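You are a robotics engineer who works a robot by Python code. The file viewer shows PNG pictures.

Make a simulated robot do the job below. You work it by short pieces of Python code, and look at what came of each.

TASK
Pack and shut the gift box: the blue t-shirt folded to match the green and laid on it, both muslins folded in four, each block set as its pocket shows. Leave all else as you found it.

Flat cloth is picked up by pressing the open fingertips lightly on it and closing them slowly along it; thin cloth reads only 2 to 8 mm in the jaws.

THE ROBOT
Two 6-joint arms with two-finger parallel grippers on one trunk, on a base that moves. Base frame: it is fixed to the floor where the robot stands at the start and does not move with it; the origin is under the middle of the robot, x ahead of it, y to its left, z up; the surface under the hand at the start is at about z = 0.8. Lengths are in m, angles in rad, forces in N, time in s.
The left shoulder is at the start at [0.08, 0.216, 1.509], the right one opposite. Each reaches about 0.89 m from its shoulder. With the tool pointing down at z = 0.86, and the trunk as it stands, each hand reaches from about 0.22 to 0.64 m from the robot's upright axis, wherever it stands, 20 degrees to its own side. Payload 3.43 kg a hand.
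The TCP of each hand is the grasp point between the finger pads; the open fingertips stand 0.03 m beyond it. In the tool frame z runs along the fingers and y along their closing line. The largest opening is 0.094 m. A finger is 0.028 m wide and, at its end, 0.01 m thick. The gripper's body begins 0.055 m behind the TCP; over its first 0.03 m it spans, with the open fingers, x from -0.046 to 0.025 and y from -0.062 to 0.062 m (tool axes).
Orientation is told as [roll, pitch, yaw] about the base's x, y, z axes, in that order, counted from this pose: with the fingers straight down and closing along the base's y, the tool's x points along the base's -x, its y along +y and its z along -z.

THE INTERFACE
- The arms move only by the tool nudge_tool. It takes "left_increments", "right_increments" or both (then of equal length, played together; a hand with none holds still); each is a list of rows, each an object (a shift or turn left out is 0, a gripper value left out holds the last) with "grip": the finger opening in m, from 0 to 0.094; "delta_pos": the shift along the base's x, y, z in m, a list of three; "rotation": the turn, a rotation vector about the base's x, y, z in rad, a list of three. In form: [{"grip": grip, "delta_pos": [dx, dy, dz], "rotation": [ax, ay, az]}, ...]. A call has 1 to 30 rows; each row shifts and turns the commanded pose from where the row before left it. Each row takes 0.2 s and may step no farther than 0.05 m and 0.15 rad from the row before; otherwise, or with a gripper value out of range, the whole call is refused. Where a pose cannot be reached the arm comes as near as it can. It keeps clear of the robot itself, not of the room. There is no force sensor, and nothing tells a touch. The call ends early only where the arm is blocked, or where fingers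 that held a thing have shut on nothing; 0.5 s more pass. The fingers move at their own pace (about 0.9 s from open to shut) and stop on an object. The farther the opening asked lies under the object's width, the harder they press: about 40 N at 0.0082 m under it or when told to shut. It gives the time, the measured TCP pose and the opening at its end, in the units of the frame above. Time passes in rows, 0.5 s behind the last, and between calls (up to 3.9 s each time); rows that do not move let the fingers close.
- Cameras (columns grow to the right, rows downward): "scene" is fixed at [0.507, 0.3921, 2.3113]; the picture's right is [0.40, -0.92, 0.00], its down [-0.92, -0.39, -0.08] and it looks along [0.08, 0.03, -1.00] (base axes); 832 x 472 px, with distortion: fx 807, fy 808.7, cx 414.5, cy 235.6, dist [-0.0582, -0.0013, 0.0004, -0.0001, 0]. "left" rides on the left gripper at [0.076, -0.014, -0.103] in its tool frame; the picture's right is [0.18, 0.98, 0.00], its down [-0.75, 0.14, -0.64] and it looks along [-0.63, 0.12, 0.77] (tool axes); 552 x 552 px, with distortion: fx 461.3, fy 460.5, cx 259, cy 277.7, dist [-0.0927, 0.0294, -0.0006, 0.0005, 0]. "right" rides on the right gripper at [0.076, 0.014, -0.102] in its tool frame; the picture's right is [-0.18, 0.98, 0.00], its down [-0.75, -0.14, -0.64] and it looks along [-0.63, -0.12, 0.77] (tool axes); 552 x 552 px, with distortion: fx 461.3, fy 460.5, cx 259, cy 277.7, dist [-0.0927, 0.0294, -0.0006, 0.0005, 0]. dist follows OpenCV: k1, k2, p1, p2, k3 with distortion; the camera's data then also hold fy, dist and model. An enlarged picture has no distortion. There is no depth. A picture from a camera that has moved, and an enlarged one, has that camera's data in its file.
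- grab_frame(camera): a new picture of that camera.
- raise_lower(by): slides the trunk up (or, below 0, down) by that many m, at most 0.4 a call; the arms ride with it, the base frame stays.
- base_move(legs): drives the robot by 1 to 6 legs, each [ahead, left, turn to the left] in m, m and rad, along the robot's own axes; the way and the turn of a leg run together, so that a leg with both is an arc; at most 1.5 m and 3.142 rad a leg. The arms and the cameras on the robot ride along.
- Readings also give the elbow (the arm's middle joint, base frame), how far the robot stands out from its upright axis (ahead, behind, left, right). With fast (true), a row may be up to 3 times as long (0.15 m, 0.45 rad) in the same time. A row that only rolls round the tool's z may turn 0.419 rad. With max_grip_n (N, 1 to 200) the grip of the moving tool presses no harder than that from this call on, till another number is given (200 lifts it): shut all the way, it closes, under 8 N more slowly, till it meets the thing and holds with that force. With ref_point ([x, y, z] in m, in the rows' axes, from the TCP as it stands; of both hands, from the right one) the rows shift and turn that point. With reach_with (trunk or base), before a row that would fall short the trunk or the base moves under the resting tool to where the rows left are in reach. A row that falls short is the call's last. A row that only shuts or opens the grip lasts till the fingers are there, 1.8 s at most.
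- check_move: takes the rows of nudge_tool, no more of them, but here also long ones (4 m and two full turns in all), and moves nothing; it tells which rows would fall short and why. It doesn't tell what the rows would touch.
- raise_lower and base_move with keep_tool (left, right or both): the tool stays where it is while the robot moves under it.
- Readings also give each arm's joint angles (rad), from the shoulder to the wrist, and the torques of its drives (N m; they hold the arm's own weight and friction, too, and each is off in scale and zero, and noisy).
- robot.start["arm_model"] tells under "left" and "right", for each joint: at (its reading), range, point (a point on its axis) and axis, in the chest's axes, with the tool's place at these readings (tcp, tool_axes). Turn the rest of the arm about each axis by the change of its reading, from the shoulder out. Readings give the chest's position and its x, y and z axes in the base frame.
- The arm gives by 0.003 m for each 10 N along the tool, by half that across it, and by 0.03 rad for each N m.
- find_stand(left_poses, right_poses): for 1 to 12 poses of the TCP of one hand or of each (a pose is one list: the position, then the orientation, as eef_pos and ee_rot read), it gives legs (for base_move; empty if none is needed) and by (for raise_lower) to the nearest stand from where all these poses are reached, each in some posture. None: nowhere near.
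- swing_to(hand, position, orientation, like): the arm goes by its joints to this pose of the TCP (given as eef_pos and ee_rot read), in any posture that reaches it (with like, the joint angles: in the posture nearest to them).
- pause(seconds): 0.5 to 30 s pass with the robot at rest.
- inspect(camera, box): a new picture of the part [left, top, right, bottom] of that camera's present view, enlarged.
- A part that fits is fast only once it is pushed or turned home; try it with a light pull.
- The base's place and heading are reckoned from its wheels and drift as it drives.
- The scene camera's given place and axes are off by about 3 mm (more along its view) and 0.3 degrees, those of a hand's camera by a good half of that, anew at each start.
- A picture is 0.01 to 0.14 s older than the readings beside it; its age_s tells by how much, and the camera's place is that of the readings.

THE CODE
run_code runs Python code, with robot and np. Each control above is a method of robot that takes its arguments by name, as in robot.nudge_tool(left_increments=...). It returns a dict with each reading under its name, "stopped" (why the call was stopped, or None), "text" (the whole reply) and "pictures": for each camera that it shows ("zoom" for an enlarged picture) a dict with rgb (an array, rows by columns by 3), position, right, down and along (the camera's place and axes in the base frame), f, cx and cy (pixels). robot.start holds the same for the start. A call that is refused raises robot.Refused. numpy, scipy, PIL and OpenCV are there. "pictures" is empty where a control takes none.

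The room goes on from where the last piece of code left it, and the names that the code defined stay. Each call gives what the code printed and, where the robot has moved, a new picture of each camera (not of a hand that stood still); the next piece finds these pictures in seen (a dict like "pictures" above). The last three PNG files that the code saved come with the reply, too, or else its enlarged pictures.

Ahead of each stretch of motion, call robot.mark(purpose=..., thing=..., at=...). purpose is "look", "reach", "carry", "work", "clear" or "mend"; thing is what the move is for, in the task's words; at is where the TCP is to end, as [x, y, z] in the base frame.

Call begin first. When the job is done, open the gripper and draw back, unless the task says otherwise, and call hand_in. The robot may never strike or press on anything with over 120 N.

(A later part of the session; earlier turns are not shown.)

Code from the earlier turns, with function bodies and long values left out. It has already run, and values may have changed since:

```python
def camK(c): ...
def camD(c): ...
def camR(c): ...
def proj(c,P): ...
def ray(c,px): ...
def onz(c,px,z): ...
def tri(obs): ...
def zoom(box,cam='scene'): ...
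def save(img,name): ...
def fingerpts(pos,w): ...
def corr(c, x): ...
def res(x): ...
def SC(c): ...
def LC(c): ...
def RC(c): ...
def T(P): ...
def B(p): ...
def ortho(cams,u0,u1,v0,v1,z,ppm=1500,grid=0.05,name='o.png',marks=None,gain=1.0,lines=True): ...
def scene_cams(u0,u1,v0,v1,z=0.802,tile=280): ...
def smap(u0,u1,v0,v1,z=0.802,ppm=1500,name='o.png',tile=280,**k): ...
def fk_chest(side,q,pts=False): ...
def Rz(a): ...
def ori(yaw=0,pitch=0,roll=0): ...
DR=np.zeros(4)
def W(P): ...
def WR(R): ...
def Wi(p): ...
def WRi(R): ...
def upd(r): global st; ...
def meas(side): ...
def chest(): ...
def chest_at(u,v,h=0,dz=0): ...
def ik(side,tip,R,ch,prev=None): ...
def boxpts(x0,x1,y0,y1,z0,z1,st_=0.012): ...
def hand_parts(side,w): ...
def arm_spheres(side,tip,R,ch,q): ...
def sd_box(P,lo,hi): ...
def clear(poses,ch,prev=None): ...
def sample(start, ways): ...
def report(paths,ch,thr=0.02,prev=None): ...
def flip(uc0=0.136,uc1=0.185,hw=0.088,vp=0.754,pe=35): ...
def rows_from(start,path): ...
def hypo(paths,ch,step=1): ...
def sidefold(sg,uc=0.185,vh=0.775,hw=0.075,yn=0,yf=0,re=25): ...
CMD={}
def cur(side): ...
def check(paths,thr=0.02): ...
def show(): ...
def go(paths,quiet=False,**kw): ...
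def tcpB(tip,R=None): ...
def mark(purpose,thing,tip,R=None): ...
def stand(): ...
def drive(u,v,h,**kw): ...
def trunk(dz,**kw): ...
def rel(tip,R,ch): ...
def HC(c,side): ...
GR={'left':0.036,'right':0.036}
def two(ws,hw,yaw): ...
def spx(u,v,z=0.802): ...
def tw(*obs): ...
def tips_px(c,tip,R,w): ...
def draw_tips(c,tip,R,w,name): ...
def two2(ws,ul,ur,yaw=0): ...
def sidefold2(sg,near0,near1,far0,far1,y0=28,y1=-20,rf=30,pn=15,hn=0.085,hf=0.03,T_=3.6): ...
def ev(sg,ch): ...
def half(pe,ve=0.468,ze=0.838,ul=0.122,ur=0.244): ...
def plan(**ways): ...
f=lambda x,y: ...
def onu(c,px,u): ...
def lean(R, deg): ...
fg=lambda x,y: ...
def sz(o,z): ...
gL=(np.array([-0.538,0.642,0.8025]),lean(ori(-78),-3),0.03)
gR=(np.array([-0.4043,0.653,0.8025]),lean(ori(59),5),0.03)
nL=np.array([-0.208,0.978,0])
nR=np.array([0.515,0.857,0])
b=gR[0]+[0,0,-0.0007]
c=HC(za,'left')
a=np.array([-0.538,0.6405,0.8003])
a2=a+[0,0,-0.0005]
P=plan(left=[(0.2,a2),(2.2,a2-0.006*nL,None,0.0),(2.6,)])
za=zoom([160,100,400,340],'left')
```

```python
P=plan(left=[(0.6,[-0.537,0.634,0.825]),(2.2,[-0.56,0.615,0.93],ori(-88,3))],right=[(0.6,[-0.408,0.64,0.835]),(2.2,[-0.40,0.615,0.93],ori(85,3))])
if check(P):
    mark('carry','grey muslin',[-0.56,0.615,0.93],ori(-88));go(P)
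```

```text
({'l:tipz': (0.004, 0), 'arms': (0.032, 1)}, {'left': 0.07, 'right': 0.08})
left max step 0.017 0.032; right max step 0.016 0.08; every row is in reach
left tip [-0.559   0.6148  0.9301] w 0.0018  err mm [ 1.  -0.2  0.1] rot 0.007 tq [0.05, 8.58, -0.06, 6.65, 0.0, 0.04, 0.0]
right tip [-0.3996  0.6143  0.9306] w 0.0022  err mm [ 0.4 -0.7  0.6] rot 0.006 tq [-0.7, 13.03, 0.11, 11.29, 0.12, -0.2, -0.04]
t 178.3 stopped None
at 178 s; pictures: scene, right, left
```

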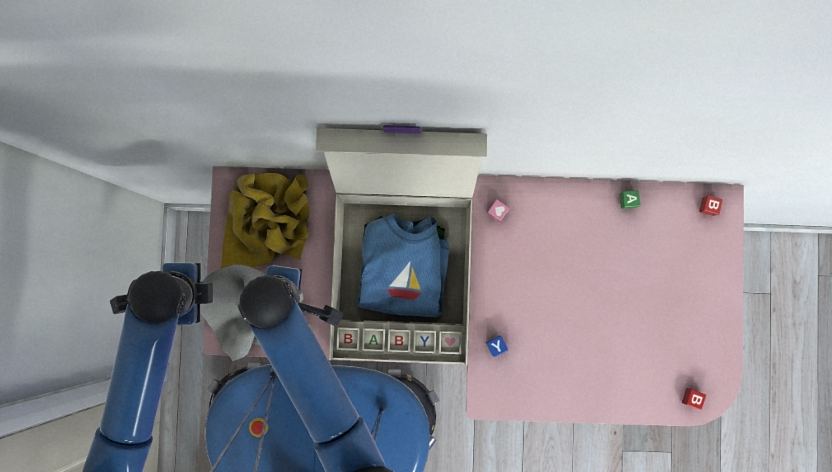

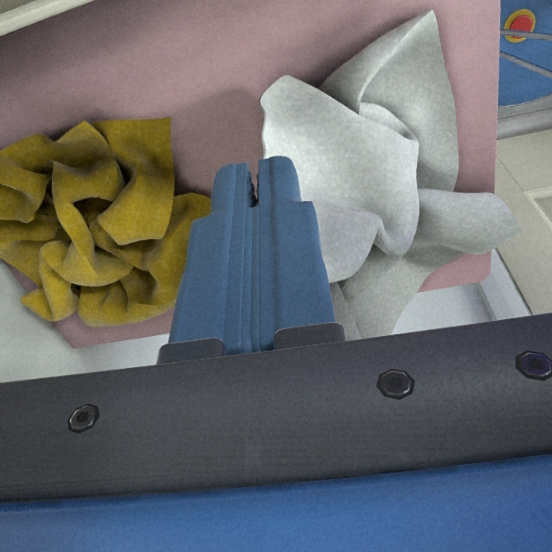

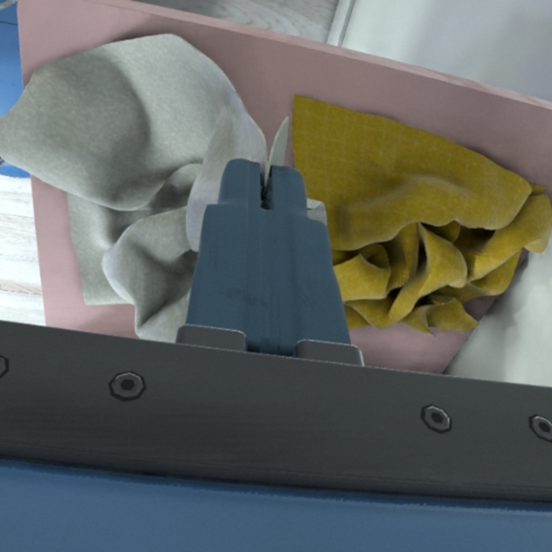

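```python
P=plan(left=[(1.2,[-0.565,0.63,1.04],ori(-90,18)),(2.6,[-0.565,0.675,1.19],ori(-90,42))],right=[(1.2,[-0.385,0.63,1.04],ori(90,18)),(2.6,[-0.35,0.675,1.19],ori(90,42))])
if check(P):
    go(P)
    _=smap(-0.66,-0.26,0.55,0.80,name='a.png',ppm=2500,tile=200,gain=1.3,z=1.18)
```

```text
({'l:ik': (0.051, 12), 'r:ik': (0.137, 7)}, {'left': 0.07, 'right': 0.07})
left max step 0.025 0.072; right max step 0.026 0.072; every row is in reach
left tip [-0.5647  0.6747  1.1897] w 0.0018  err mm [ 0.3 -0.3 -0.3] rot 0.007 tq [-0.23, 7.34, 0.0, 5.37, -0.14, 1.24, 0.02]
right tip [-0.3497  0.6748  1.1903] w 0.0018  err mm [ 0.3 -0.2  0.3] rot 0.010 tq [-0.42, 11.72, 0.22, 9.11, -0.28, 0.71, 0.13]
t 181.3 stopped None
at 181 s; pictures: scene, right, left, a.png
```

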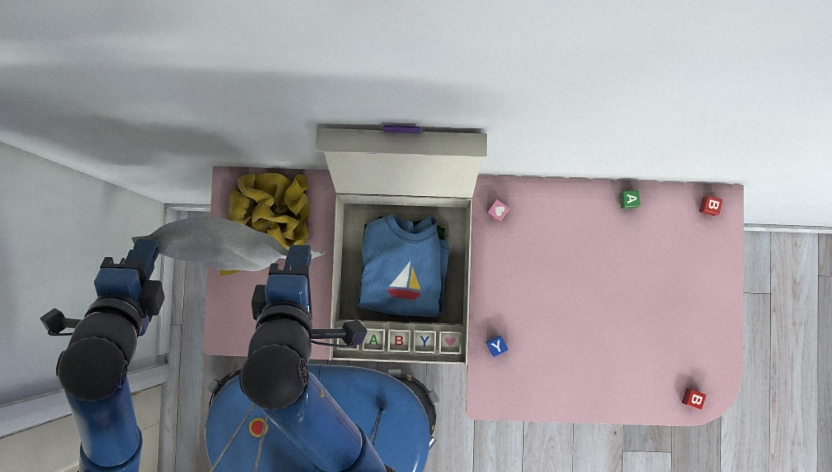

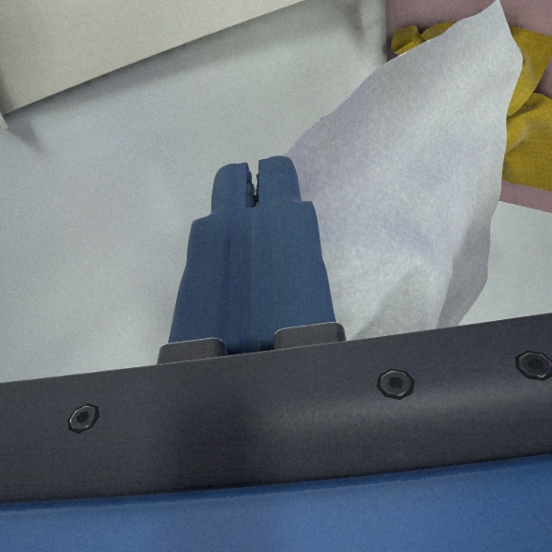

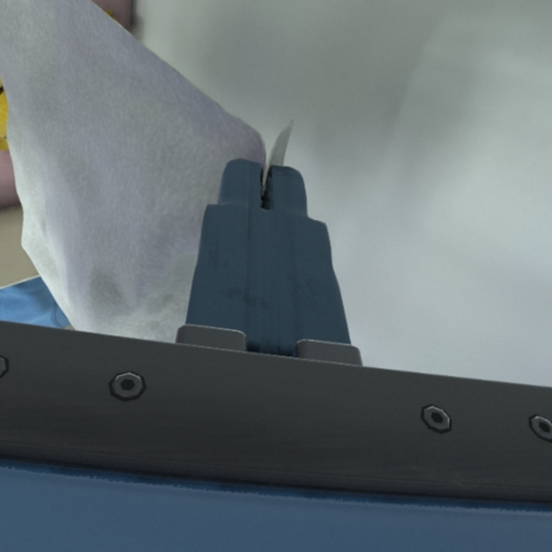

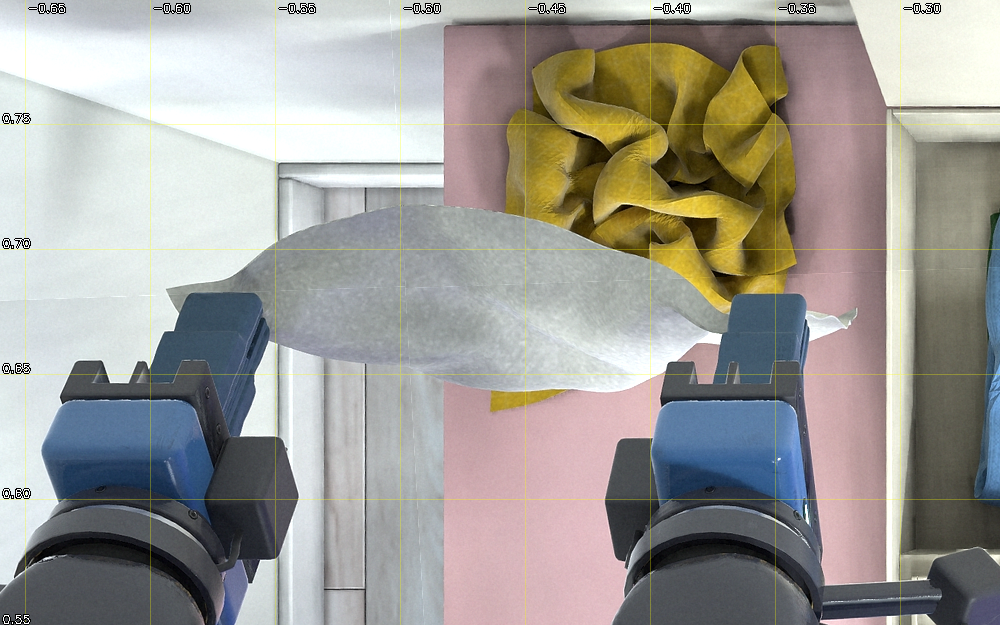

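```python
f=lambda x,y:spx(-0.66+x/2500,0.80-y/2500,1.18)
c=HC(seen['right'],'right')
p=tw((c,(499,0)),f(857,310));print(p,np.linalg.norm(p[0]-(meas('right')[0]+[0.014,0,0])))
za=zoom([400,0,552,120],'right')
```

```text
(array([-0.3474,  0.6891,  0.9327]), array([0.0009, 0.0009])) 0.258262384028217
at 182 s; pictures: 325_zoom.png
```

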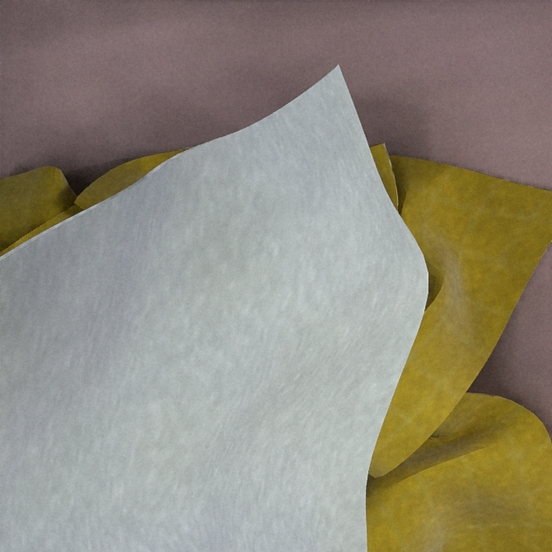

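```python
P=plan(left=[(1.4,[-0.551,0.69,1.22],ori(-90,45))],right=[(1.4,[-0.308,0.69,1.22],ori(90,45))])
if check(P):
    go(P)
    _=smap(-0.62,-0.22,0.58,0.80,name='a.png',ppm=2500,tile=200,gain=1.3,z=1.21)
```

```text
({'l:ik': (0.05, 1), 'r:ik': (0.073, 6)}, {'left': 0.02, 'right': 0.03})
left max step 0.006 0.009; right max step 0.01 0.009; every row is in reach
left tip [-0.5495  0.6906  1.2193] w 0.0018  err mm [ 1.5  0.6 -0.7] rot 0.007 tq [0.07, 9.4, -0.04, 5.28, -0.33, 1.02, -0.03]
right tip [-0.3079  0.6901  1.22  ] w 0.0018  err mm [0.1 0.1 0. ] rot 0.004 tq [0.06, 11.04, -0.22, 8.66, -0.38, 0.81, 0.07]
t 184.1 stopped None
at 184 s; pictures: scene, right, left, a.png
```

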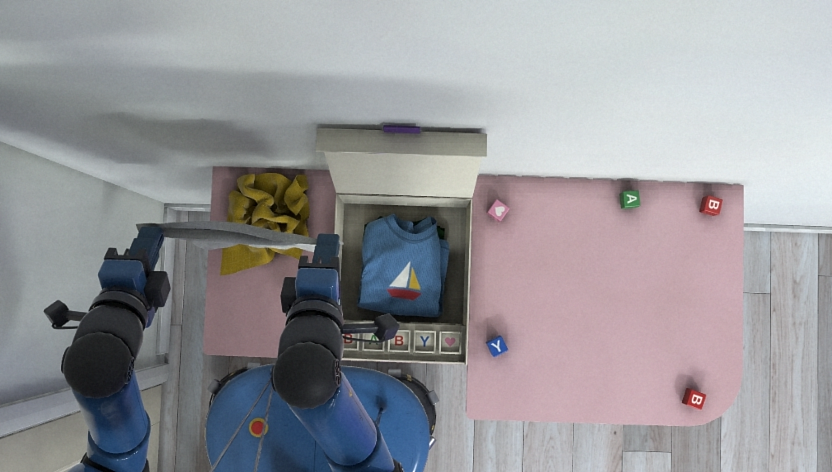

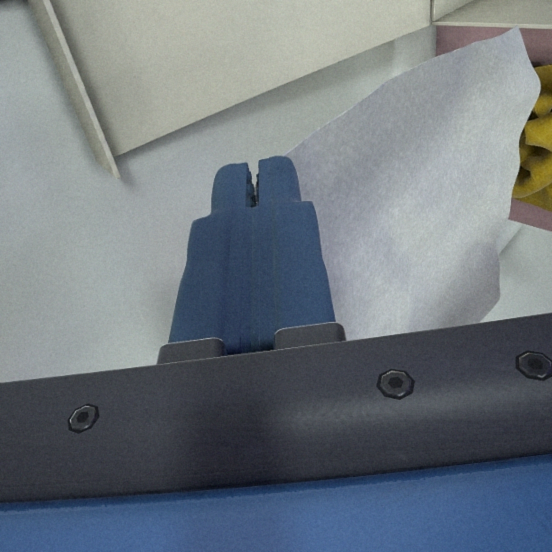

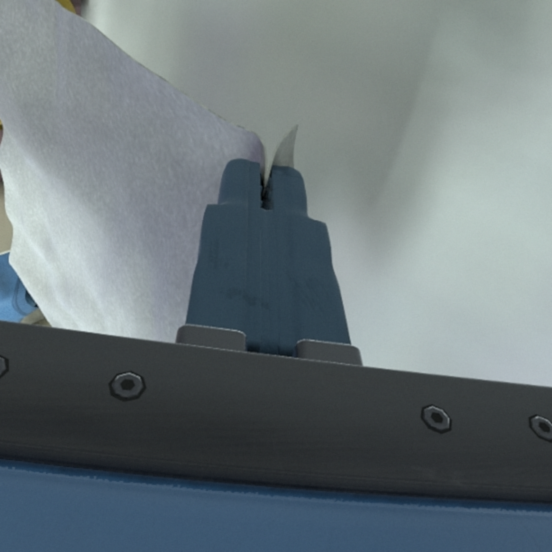

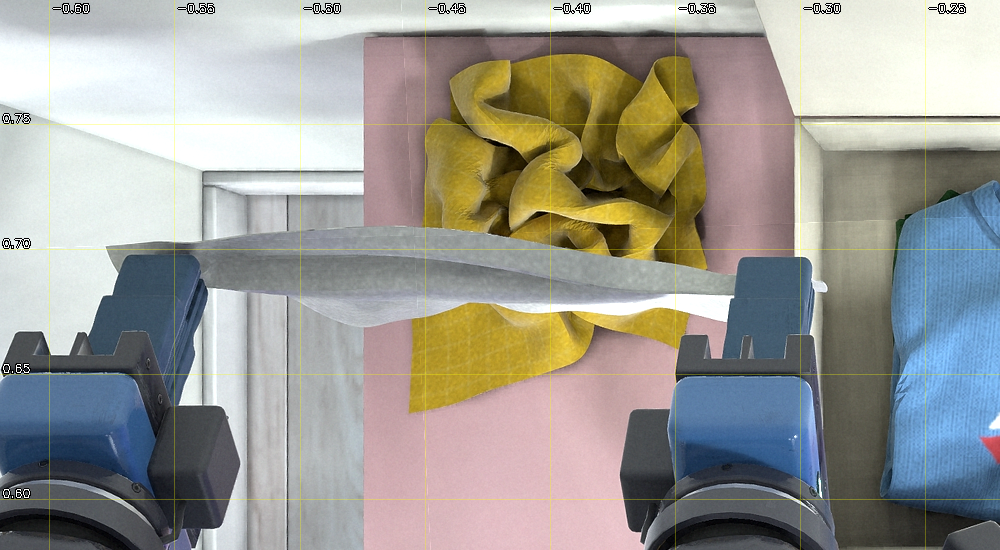

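```python
mark('carry','grey muslin',[0.02,0.555,0.915],ori(-90))
drive(0.145,0.19,0);show()
def hands(ws,uc,hw,yaw=90):
    return {side:[(w[0],[uc+sg*hw,w[1],w[2]],ori(sg*yaw,w[3]))+tuple(w[4:]) for w in ws] for side,sg in(('left',-1),('right',1))}
P=plan(**hands([(1.2,0.73,1.10,35),(1.8,0.718,1.062,32),(2.8,0.65,1.0,24),(4.2,0.555,0.915,14)],0.145,0.1215))
if check(P):
    mark('work','grey muslin',[0.024,0.555,0.915],ori(-90,14));go(P)
    _=smap(-0.05,0.38,0.45,0.80,name='a.png',ppm=2400,tile=200,gain=1.1)
```

```text
stand [ 0.1588  0.1935  0.3005 -0.0203] None
left tip [0.0284 0.6885 1.2215] w 0.0018  tq [0.12, 8.36, -0.05, 4.9, -0.41, 1.21, 0.01]
right tip [0.2708 0.6917 1.221 ] w 0.0018  tq [0.13, 10.7, -0.45, 8.71, -0.12, 0.89, 0.03]
t 188.5 stopped None
({'l:ik': (0.052, 0), 'l:body': (0.017, 20), 'r:ik': (0.068, 0), 'r:body': (0.013, 20)}, {'left': 0.07, 'right': 0.07})
left max step 0.025 0.035; right max step 0.025 0.035; every row is in reach
left tip [0.0221 0.5553 0.9134] w 0.0018  err mm [-1.4  0.3 -1.6] rot 0.005 tq [0.08, 1.85, -0.06, 7.09, -0.29, 0.33, 0.02]
right tip [0.2648 0.5552 0.9144] w 0.0018  err mm [-1.7  0.2 -0.6] rot 0.002 tq [-0.06, 2.51, -0.04, 10.28, -0.37, 0.06, 0.06]
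t 194.5 stopped None
at 195 s; pictures: scene, right, left, a.png
```

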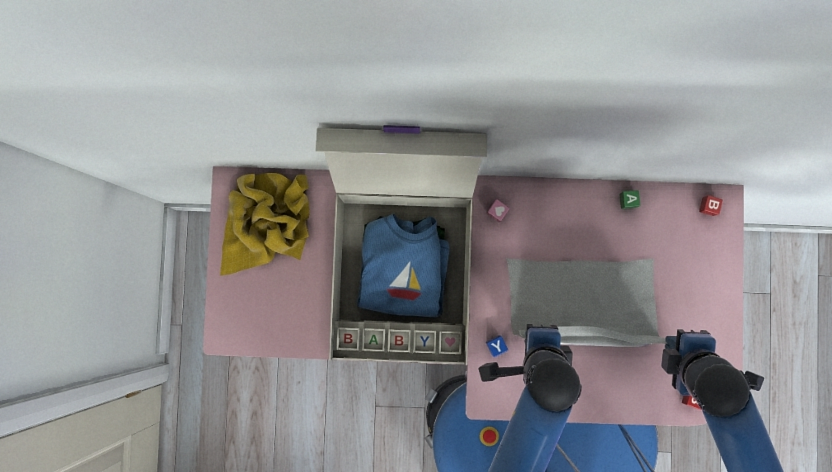

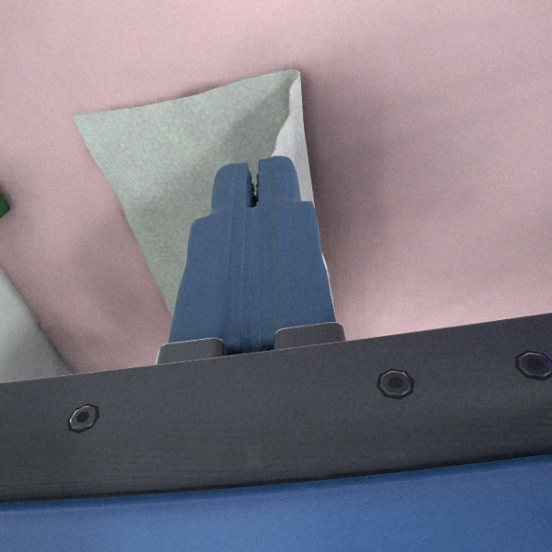

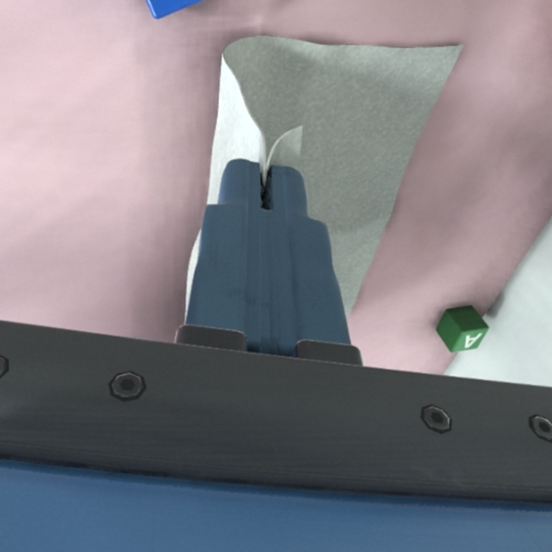

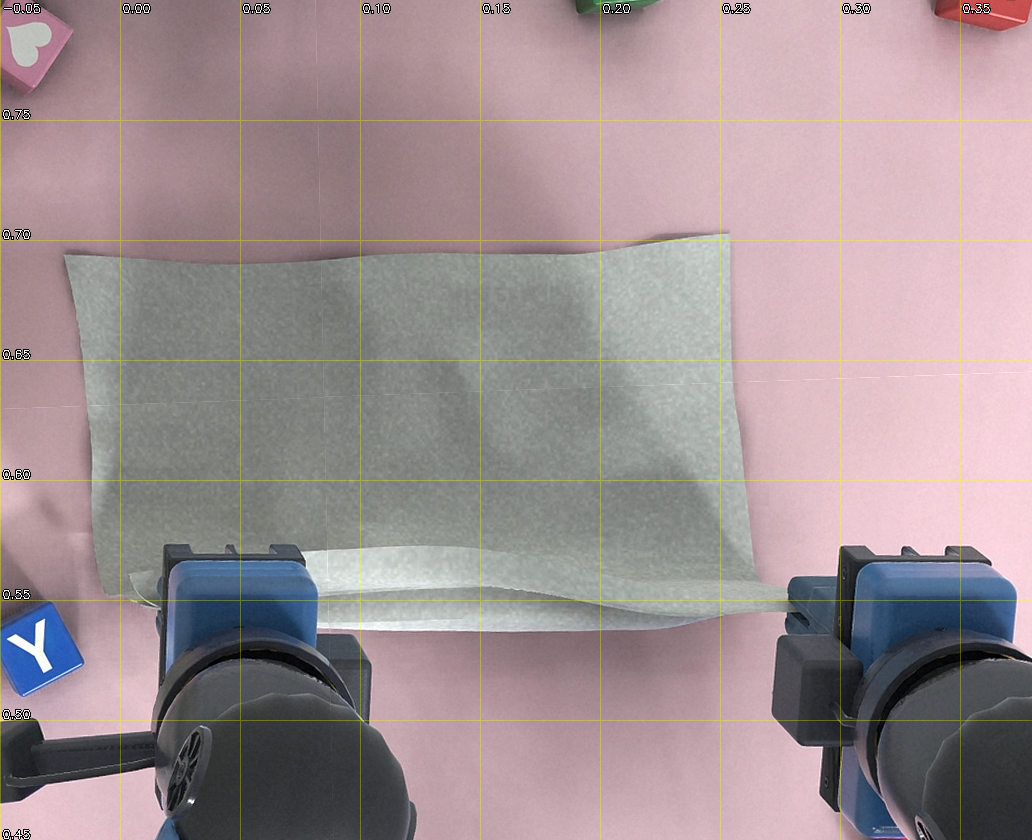

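```python
cl,cr=HC(seen['left'],'left'),HC(seen['right'],'right')
f=lambda x,y:np.array([-0.05+x/2400,0.80-y/2400])
print(T(onz(cl,(463,45),.803)),f(65,255));print(T(onz(cr,(75,115),.803)),f(730,233))
print('A',T(onz(cl,[(437,328),(462,305)],.802)),T(onz(cl,[(451,351),(479,347),(489,324)],.832)))
print('Y',T(onz(cl,(157,18),.832)))
```

```text
[-0.0171  0.6943  0.803 ] [-0.0229  0.6938]
[0.2614 0.7006 0.803 ] [0.2542 0.7029]
A [[0.2226 0.7989 0.802 ]
 [0.1927 0.8114 0.802 ]] [[0.2204 0.795  0.832 ]
 [0.2183 0.8258 0.832 ]
 [0.1868 0.8176 0.832 ]]
Y [-0.0126  0.5262  0.832 ]
at 195 s; pictures: none, as the robot has not moved
```

```python
P=plan(left=[(1.0,[0.016,0.60,0.895],ori(-88,6)),(2.0,[0.009,0.645,0.845],ori(-87,-8)),(2.8,[0.006,0.661,0.812],ori(-87,-12))],
       right=[(1.0,[0.259,0.61,0.897],ori(92,6)),(2.0,[0.252,0.66,0.847],ori(93,-8)),(2.8,[0.249,0.677,0.812],ori(93,-15))])
if check(P):
    mark('work','grey muslin',[0.006,0.661,0.812],ori(-87,-12));go(P)
    _=smap(-0.05,0.38,0.45,0.80,name='a.png',ppm=2400,tile=200,gain=1.1)
```

```text
({'l:boxR': (0.006, 13), 'l:tipz': (0.008, 13), 'l:body': (0.018, 1), 'r:tipz': (0.007, 13), 'r:body': (0.014, 1)}, {'left': 0.11, 'right': 0.12})
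left max step 0.016 0.058; right max step 0.017 0.055; every row is in reach
left tip [0.0045 0.6615 0.8102] w 0.0018  err mm [-1.5  0.5 -1.8] rot 0.008 tq [0.7, 11.87, -0.07, 6.24, -0.12, -0.44, -0.03]
right tip [0.2469 0.6774 0.8105] w 0.0018  err mm [-2.1  0.4 -1.5] rot 0.002 tq [0.44, 16.85, -0.34, 10.12, -0.03, -0.64, 0.12]
t 198.0 stopped None
at 198 s; pictures: scene, right, left, a.png
```

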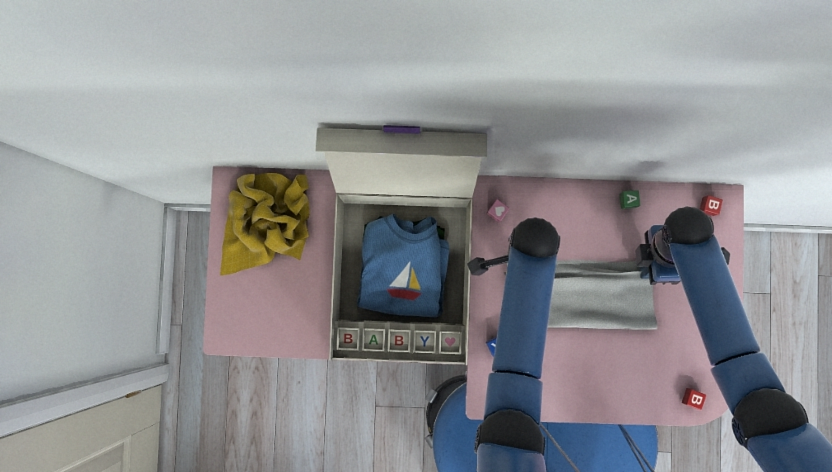

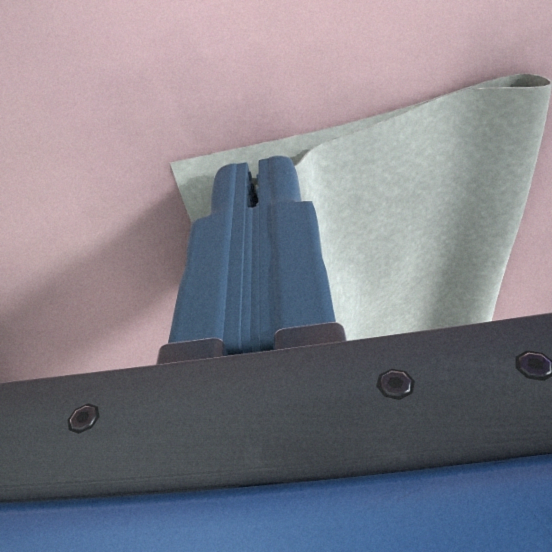

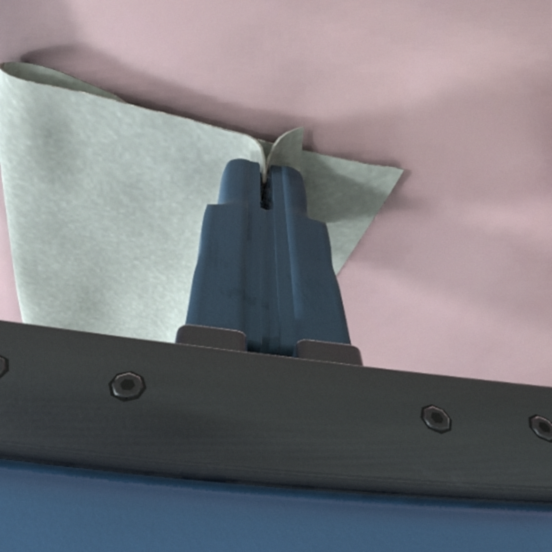

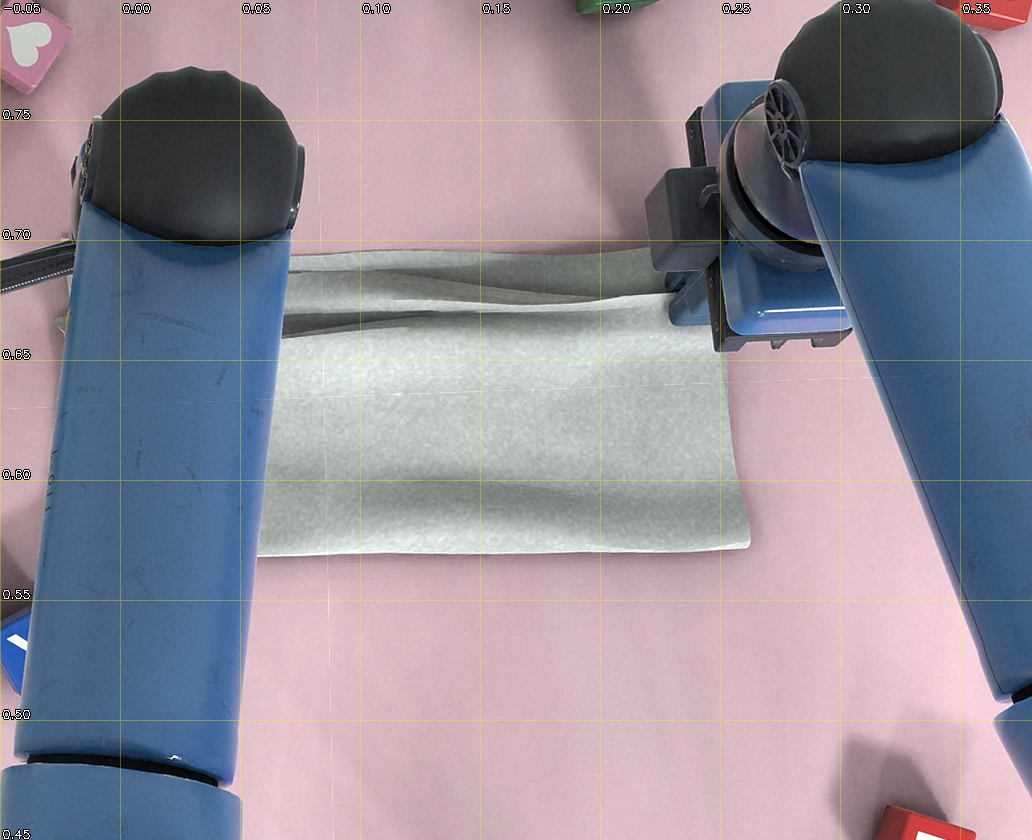

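```python
P=plan(left=[(1.0,[0.007,0.674,0.810],ori(-87,-3),0.03),(1.8,[0.008,0.70,0.811],ori(-87,0),0.03),(2.4,[0.012,0.705,0.86],ori(-85,0)),(3.4,[0.0,0.66,0.95],ori(-70,3)),(4.6,[-0.13,0.58,0.985],ori(-45,5))],
       right=[(1.0,[0.249,0.69,0.810],ori(93,-3),0.03),(1.8,[0.249,0.714,0.81],ori(93,0),0.03),(2.4,[0.25,0.715,0.85],ori(88,0)),(4.6,[0.256,0.636,0.85],ori(3,0),0.032)])
if check(P):
    mark('reach','grey muslin',[0.256,0.636,0.85],ori(3));go(P)
    _=smap(-0.05,0.38,0.45,0.80,name='a.png',ppm=2400,tile=200,gain=1.1)
```

```text
({'l:ik': (0.102, 30), 'l:boxR': (0.006, 0), 'l:tipz': (0.006, 4), 'r:tipz': (0.006, 3)}, {'left': 0.08, 'right': 0.14})
left max step 0.024 0.064; right max step 0.014 0.136; every row is in reach
left tip [-0.1315  0.5806  0.9834] w 0.0299  err mm [-1.5  0.6 -1.6] rot 0.006 tq [-0.37, 6.0, -0.08, 6.52, -0.01, 0.09, 0.04]
right tip [0.2543 0.6364 0.8487] w 0.0328  err mm [-1.7  0.4 -1.3] rot 0.005 tq [-0.03, 12.76, -0.22, 11.09, 0.23, -0.22, 0.08]
t 205.2 stopped None
at 205 s; pictures: scene, right, left, a.png
```

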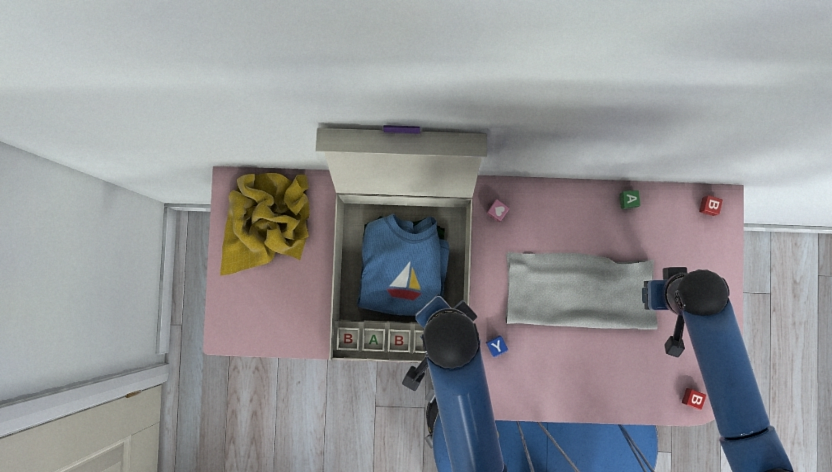

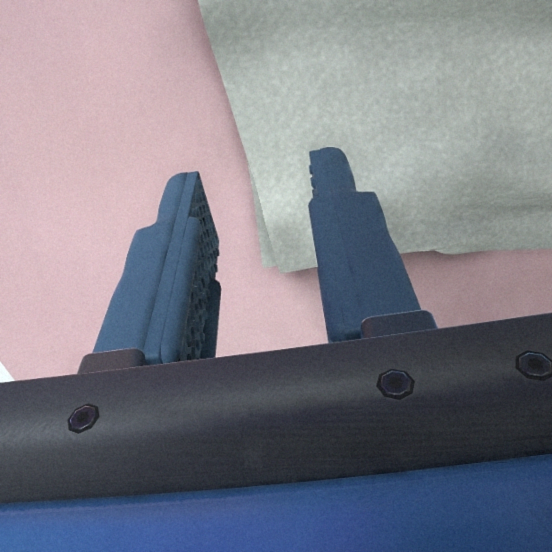

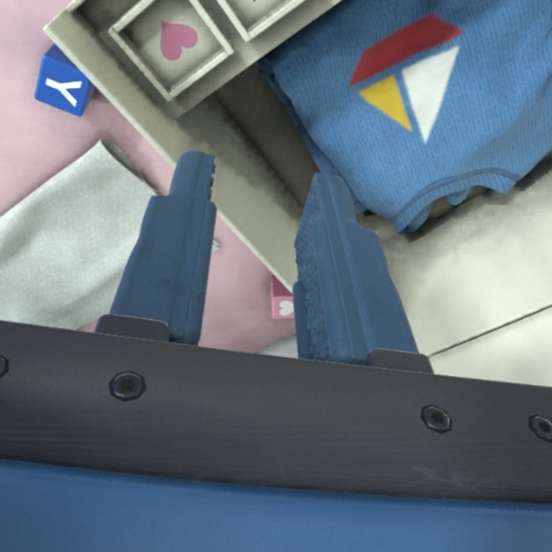

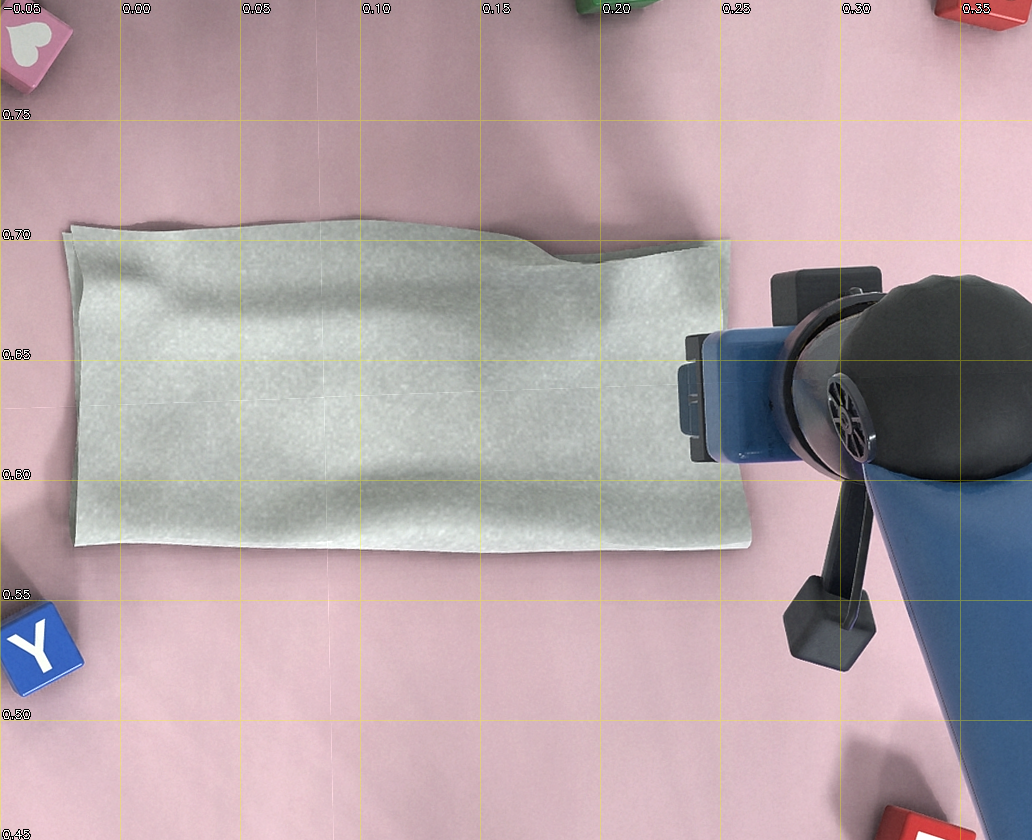

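```python
DR[:2]+=[-0.0065,0.001];CMD.clear()
cr=HC(seen['right'],'right')
e=T(onz(cr,[(198,0),(228,100),(250,175),(263,267)],0.804));print(e)
ue=np.interp(0.636,e[:,1],e[:,0]);print(ue)
c0=np.array([ue-0.022+0.016,0.636,0.8005])
P=plan(right=[(0.7,c0+[0,0,0.016],ori(3.5)),(1.3,c0),(1.6,),(3.2,c0+[-0.014,-0.001,0],None,0.0),(3.6,)])
if check(P):
    go(P)
```

```text
[[0.2614 0.5828 0.804 ]
 [0.2572 0.6185 0.804 ]
 [0.2534 0.6513 0.804 ]
 [0.2544 0.7017 0.804 ]]
0.25517138133664474
({'l:ik': (0.101, 0), 'r:tipz': (-0.002, 6)}, {'left': 0.0, 'right': 0.04})
right max step 0.011 0.005; every row is in reach
left tip [-0.138   0.5809  0.9837] w 0.0299  tq [0.17, 5.62, -0.08, 6.66, 0.05, 0.1, 0.0]
right tip [0.235  0.6345 0.8018] w 0.0022  err mm [-0.2 -0.5  1.3] rot 0.007 tq [-0.95, 10.21, -0.96, 8.45, 0.31, 0.14, 0.06]
t 209.8 stopped None
at 210 s; pictures: scene, right
```

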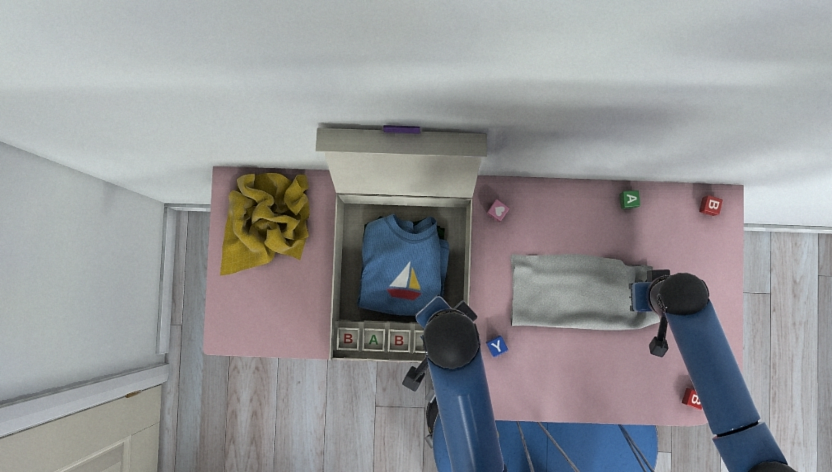

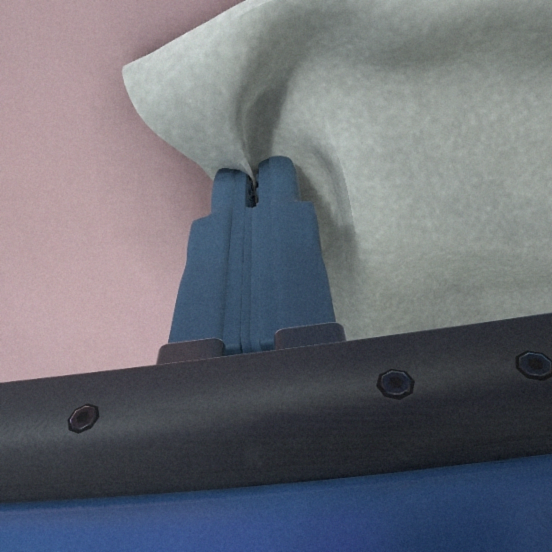

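```python
_=smap(-0.05,0.38,0.50,0.76,name='a.png',ppm=2400,tile=200,gain=1.1)
za=zoom([110,40,370,300],'right')
```

```text
at 210 s; pictures: a.png
```

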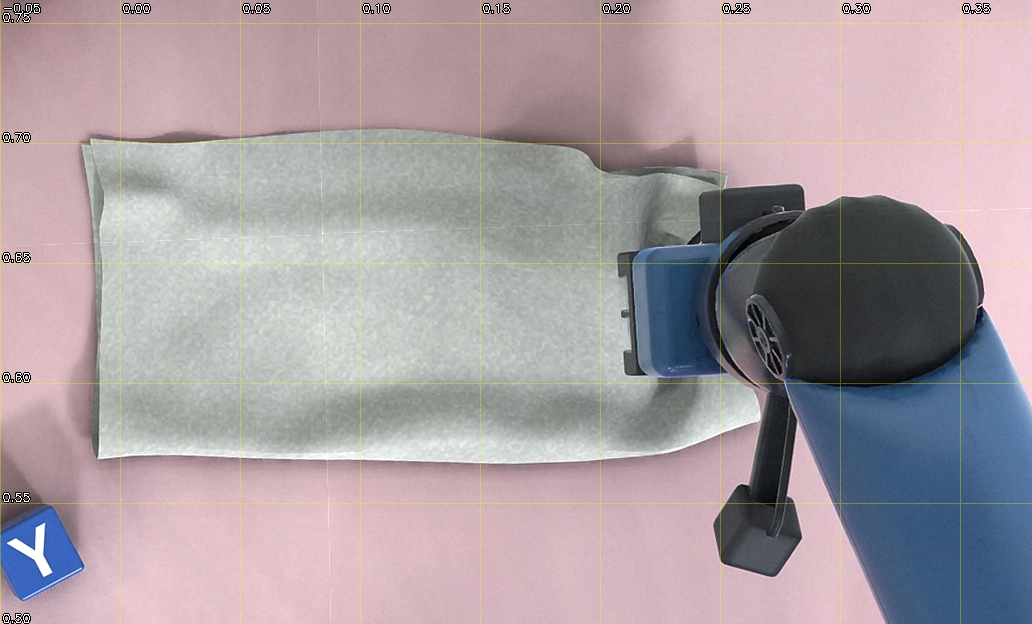

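```python
P=plan(right=[(0.6,[0.228,0.635,0.828],ori(3.5,0,2)),(1.4,[0.19,0.635,0.875],ori(3,0,8)),(2.2,[0.125,0.635,0.897],ori(3,3,16)),(3.2,[0.055,0.635,0.868],ori(3,0,20))])
if check(P):
    mark('work','grey muslin',[0.014,0.635,0.812],ori(3,0,18));go(P)
    _=smap(-0.05,0.25,0.50,0.76,name='a.png',ppm=2800,tile=200,gain=1.1)
```

```text
({'l:ik': (0.101, 0), 'r:tipz': (0.005, 0), 'arms': (0.031, 15)}, {'left': 0.0, 'right': 0.13})
right max step 0.019 0.046; every row is in reach
left tip [-0.1379  0.5812  0.9835] w 0.0299  tq [0.22, 5.76, -0.03, 6.64, 0.06, 0.06, 0.0]
right tip [0.0542 0.6342 0.8671] w 0.0018  err mm [-0.8 -0.8 -0.9] rot 0.003 tq [-0.71, 21.3, 0.4, 10.27, -0.12, -0.48, -0.06]
t 213.6 stopped None
at 214 s; pictures: scene, right, a.png
```

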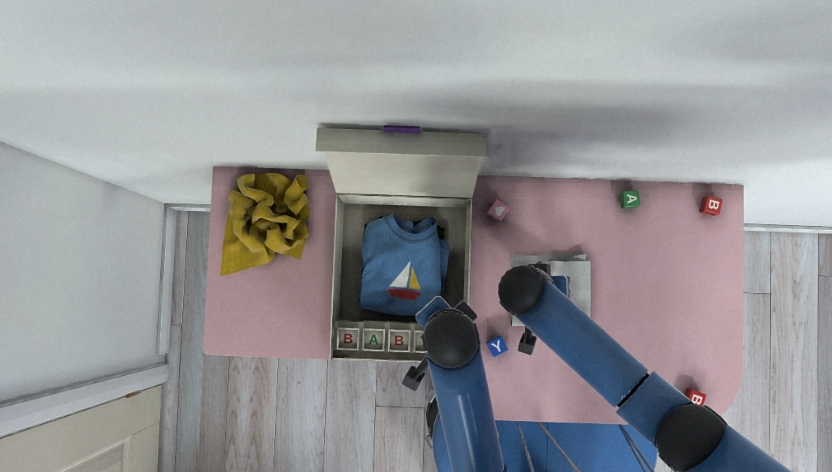

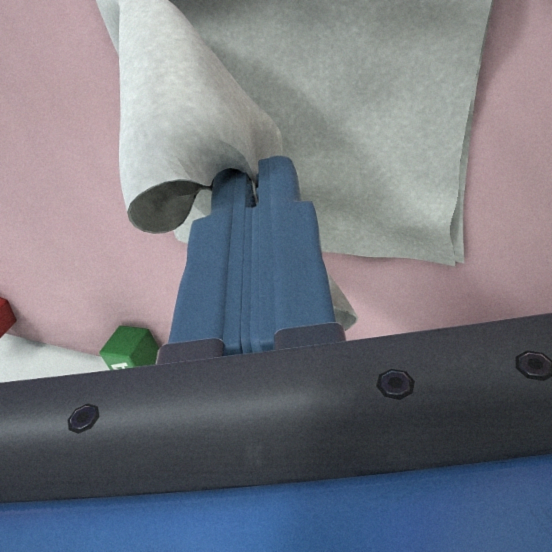

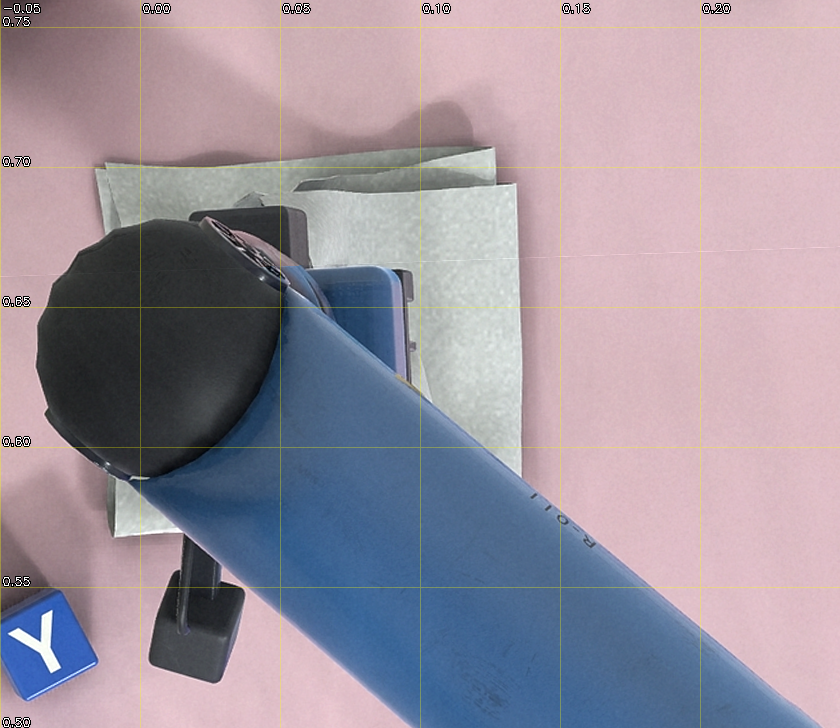

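```python
P=plan(right=[(0.8,[0.025,0.636,0.832],ori(3,0,20)),(1.4,[0.014,0.636,0.814],ori(3,0,18))],left=[(1.4,[-0.20,0.56,0.985],ori(-55,5))])
if check(P):
    go(P)
    r0=robot.grab_frame(camera='right')['pictures']['right'];save(r0['rgb'],'b.png')
    _=smap(-0.05,0.25,0.50,0.76,name='a.png',ppm=2800,tile=200,gain=1.1)
```

```text
({'l:ik': (0.094, 6), 'r:ik': (-0.025, 6), 'r:boxR': (0.02, 6), 'r:tipz': (0.009, 6), 'arms': (0.032, 0)}, {'left': 0.07, 'right': 0.31})
right max step 0.014 0.016; left max step 0.012 0.031; right hand would fall short: row 3, 4, 5, 6 (row 3: the arm is stretched; short by 0.012 m and 0.0 rad; the last pose is in reach with the trunk moved by -0.15 m; with reach_with the robot looks for a place from which the rows are in reach)
at 214 s; pictures: scene
```

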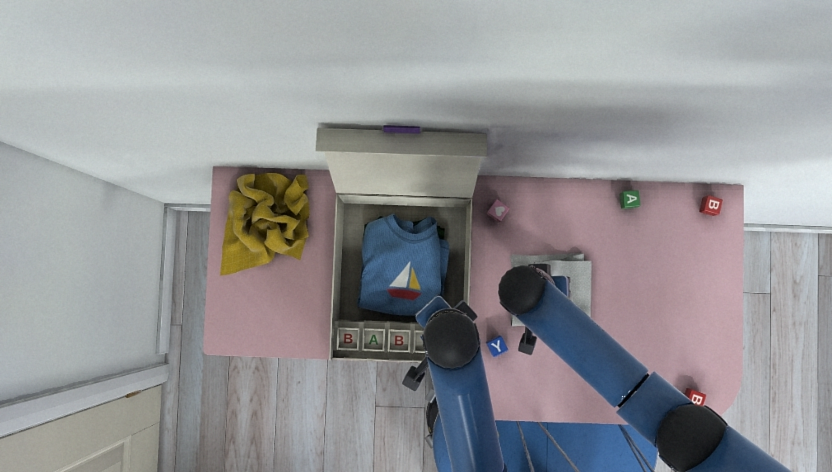

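```python
drive(0.02,0.195,0,keep_tool='right');show()
GR['right']=0.0
P=plan(right=[(0.8,[0.025,0.636,0.832],ori(3,0,20)),(1.4,[0.014,0.636,0.814],ori(3,0,18))])
if check(P):
    go(P)
    _=smap(-0.05,0.25,0.50,0.76,name='a.png',ppm=2800,tile=200,gain=1.1)
```

```text
stand [ 0.021   0.1936 -0.2724 -0.0203] None
left tip [-0.2677  0.5837  0.9836] w 0.0299  tq [0.0, 5.23, -0.02, 6.81, 0.02, 0.07, 0.02]
right tip [0.0556 0.6334 0.8668] w 0.0018  tq [-0.62, 15.62, 0.58, 10.44, -0.24, -0.43, 0.09]
t 217.9 stopped None
({'l:ik': (0.101, 0), 'r:boxR': (0.02, 6), 'r:tipz': (0.009, 6)}, {'left': 0.0, 'right': 0.08})
right max step 0.014 0.016; every row is in reach
left tip [-0.2682  0.5837  0.9834] w 0.0299  tq [0.21, 5.71, -0.05, 6.66, 0.04, 0.08, 0.0]
right tip [0.0136 0.6356 0.8151] w 0.0022  err mm [-0.4 -0.4  1.1] rot 0.004 tq [-0.1, 18.35, -0.22, 8.79, -0.21, -0.45, 0.09]
t 220.2 stopped None
at 220 s; pictures: scene, right, left, a.png
```

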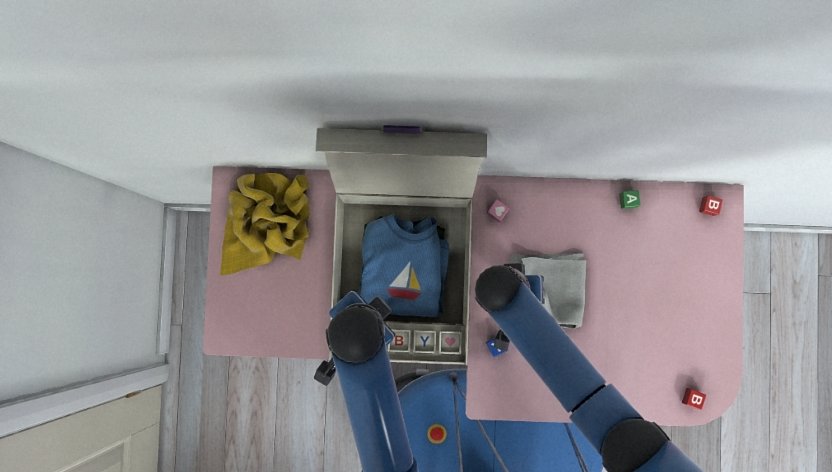

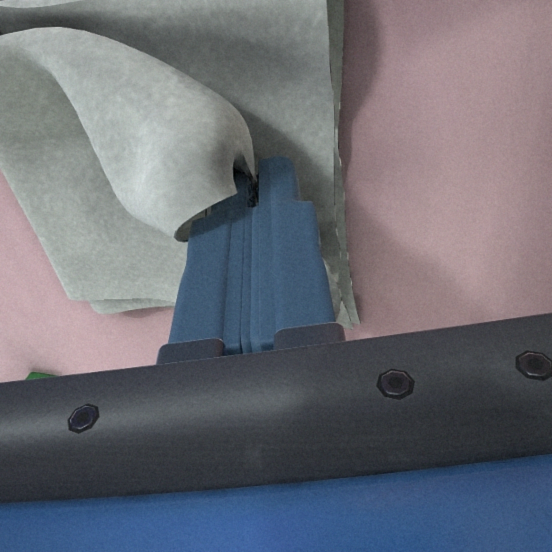

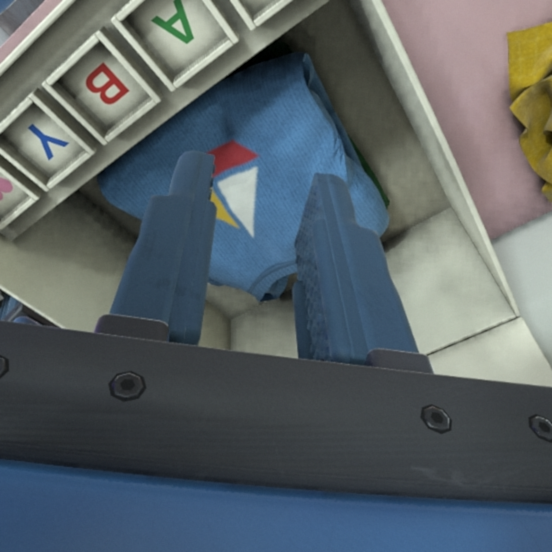

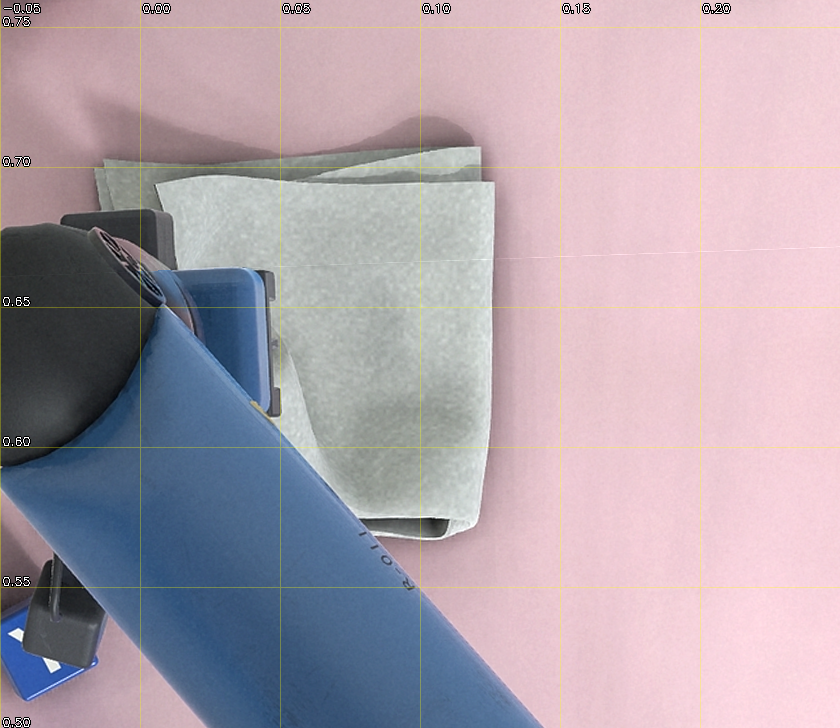

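```python
P=plan(right=[(0.6,[0.005,0.636,0.813],ori(3,0,14)),(1.4,[-0.008,0.635,0.813],ori(3,0,5),0.03),(2.2,[-0.028,0.634,0.813],ori(3,0,0),0.03),(3.2,[-0.022,0.632,0.875],ori(3,0,-6),0.032)])
if check(P):
    mark('clear','grey muslin',[-0.022,0.632,0.875],ori(3));go(P)
    _=smap(-0.05,0.25,0.50,0.76,name='a.png',ppm=2800,tile=200,gain=1.1)
```

```text
({'l:ik': (0.101, 0), 'r:boxR': (0.018, 9), 'r:tipz': (0.008, 3)}, {'left': 0.0, 'right': 0.09})
right max step 0.017 0.043; every row is in reach
left tip [-0.2682  0.5837  0.9834] w 0.0299  tq [0.16, 5.53, -0.06, 6.74, 0.05, 0.08, 0.01]
right tip [-0.0217  0.6318  0.8761] w 0.0302  err mm [ 0.3 -0.2  1.1] rot 0.006 tq [-1.18, 15.61, 0.66, 9.93, 0.17, -0.07, 0.06]
t 224.0 stopped None
at 224 s; pictures: scene, right, a.png
```

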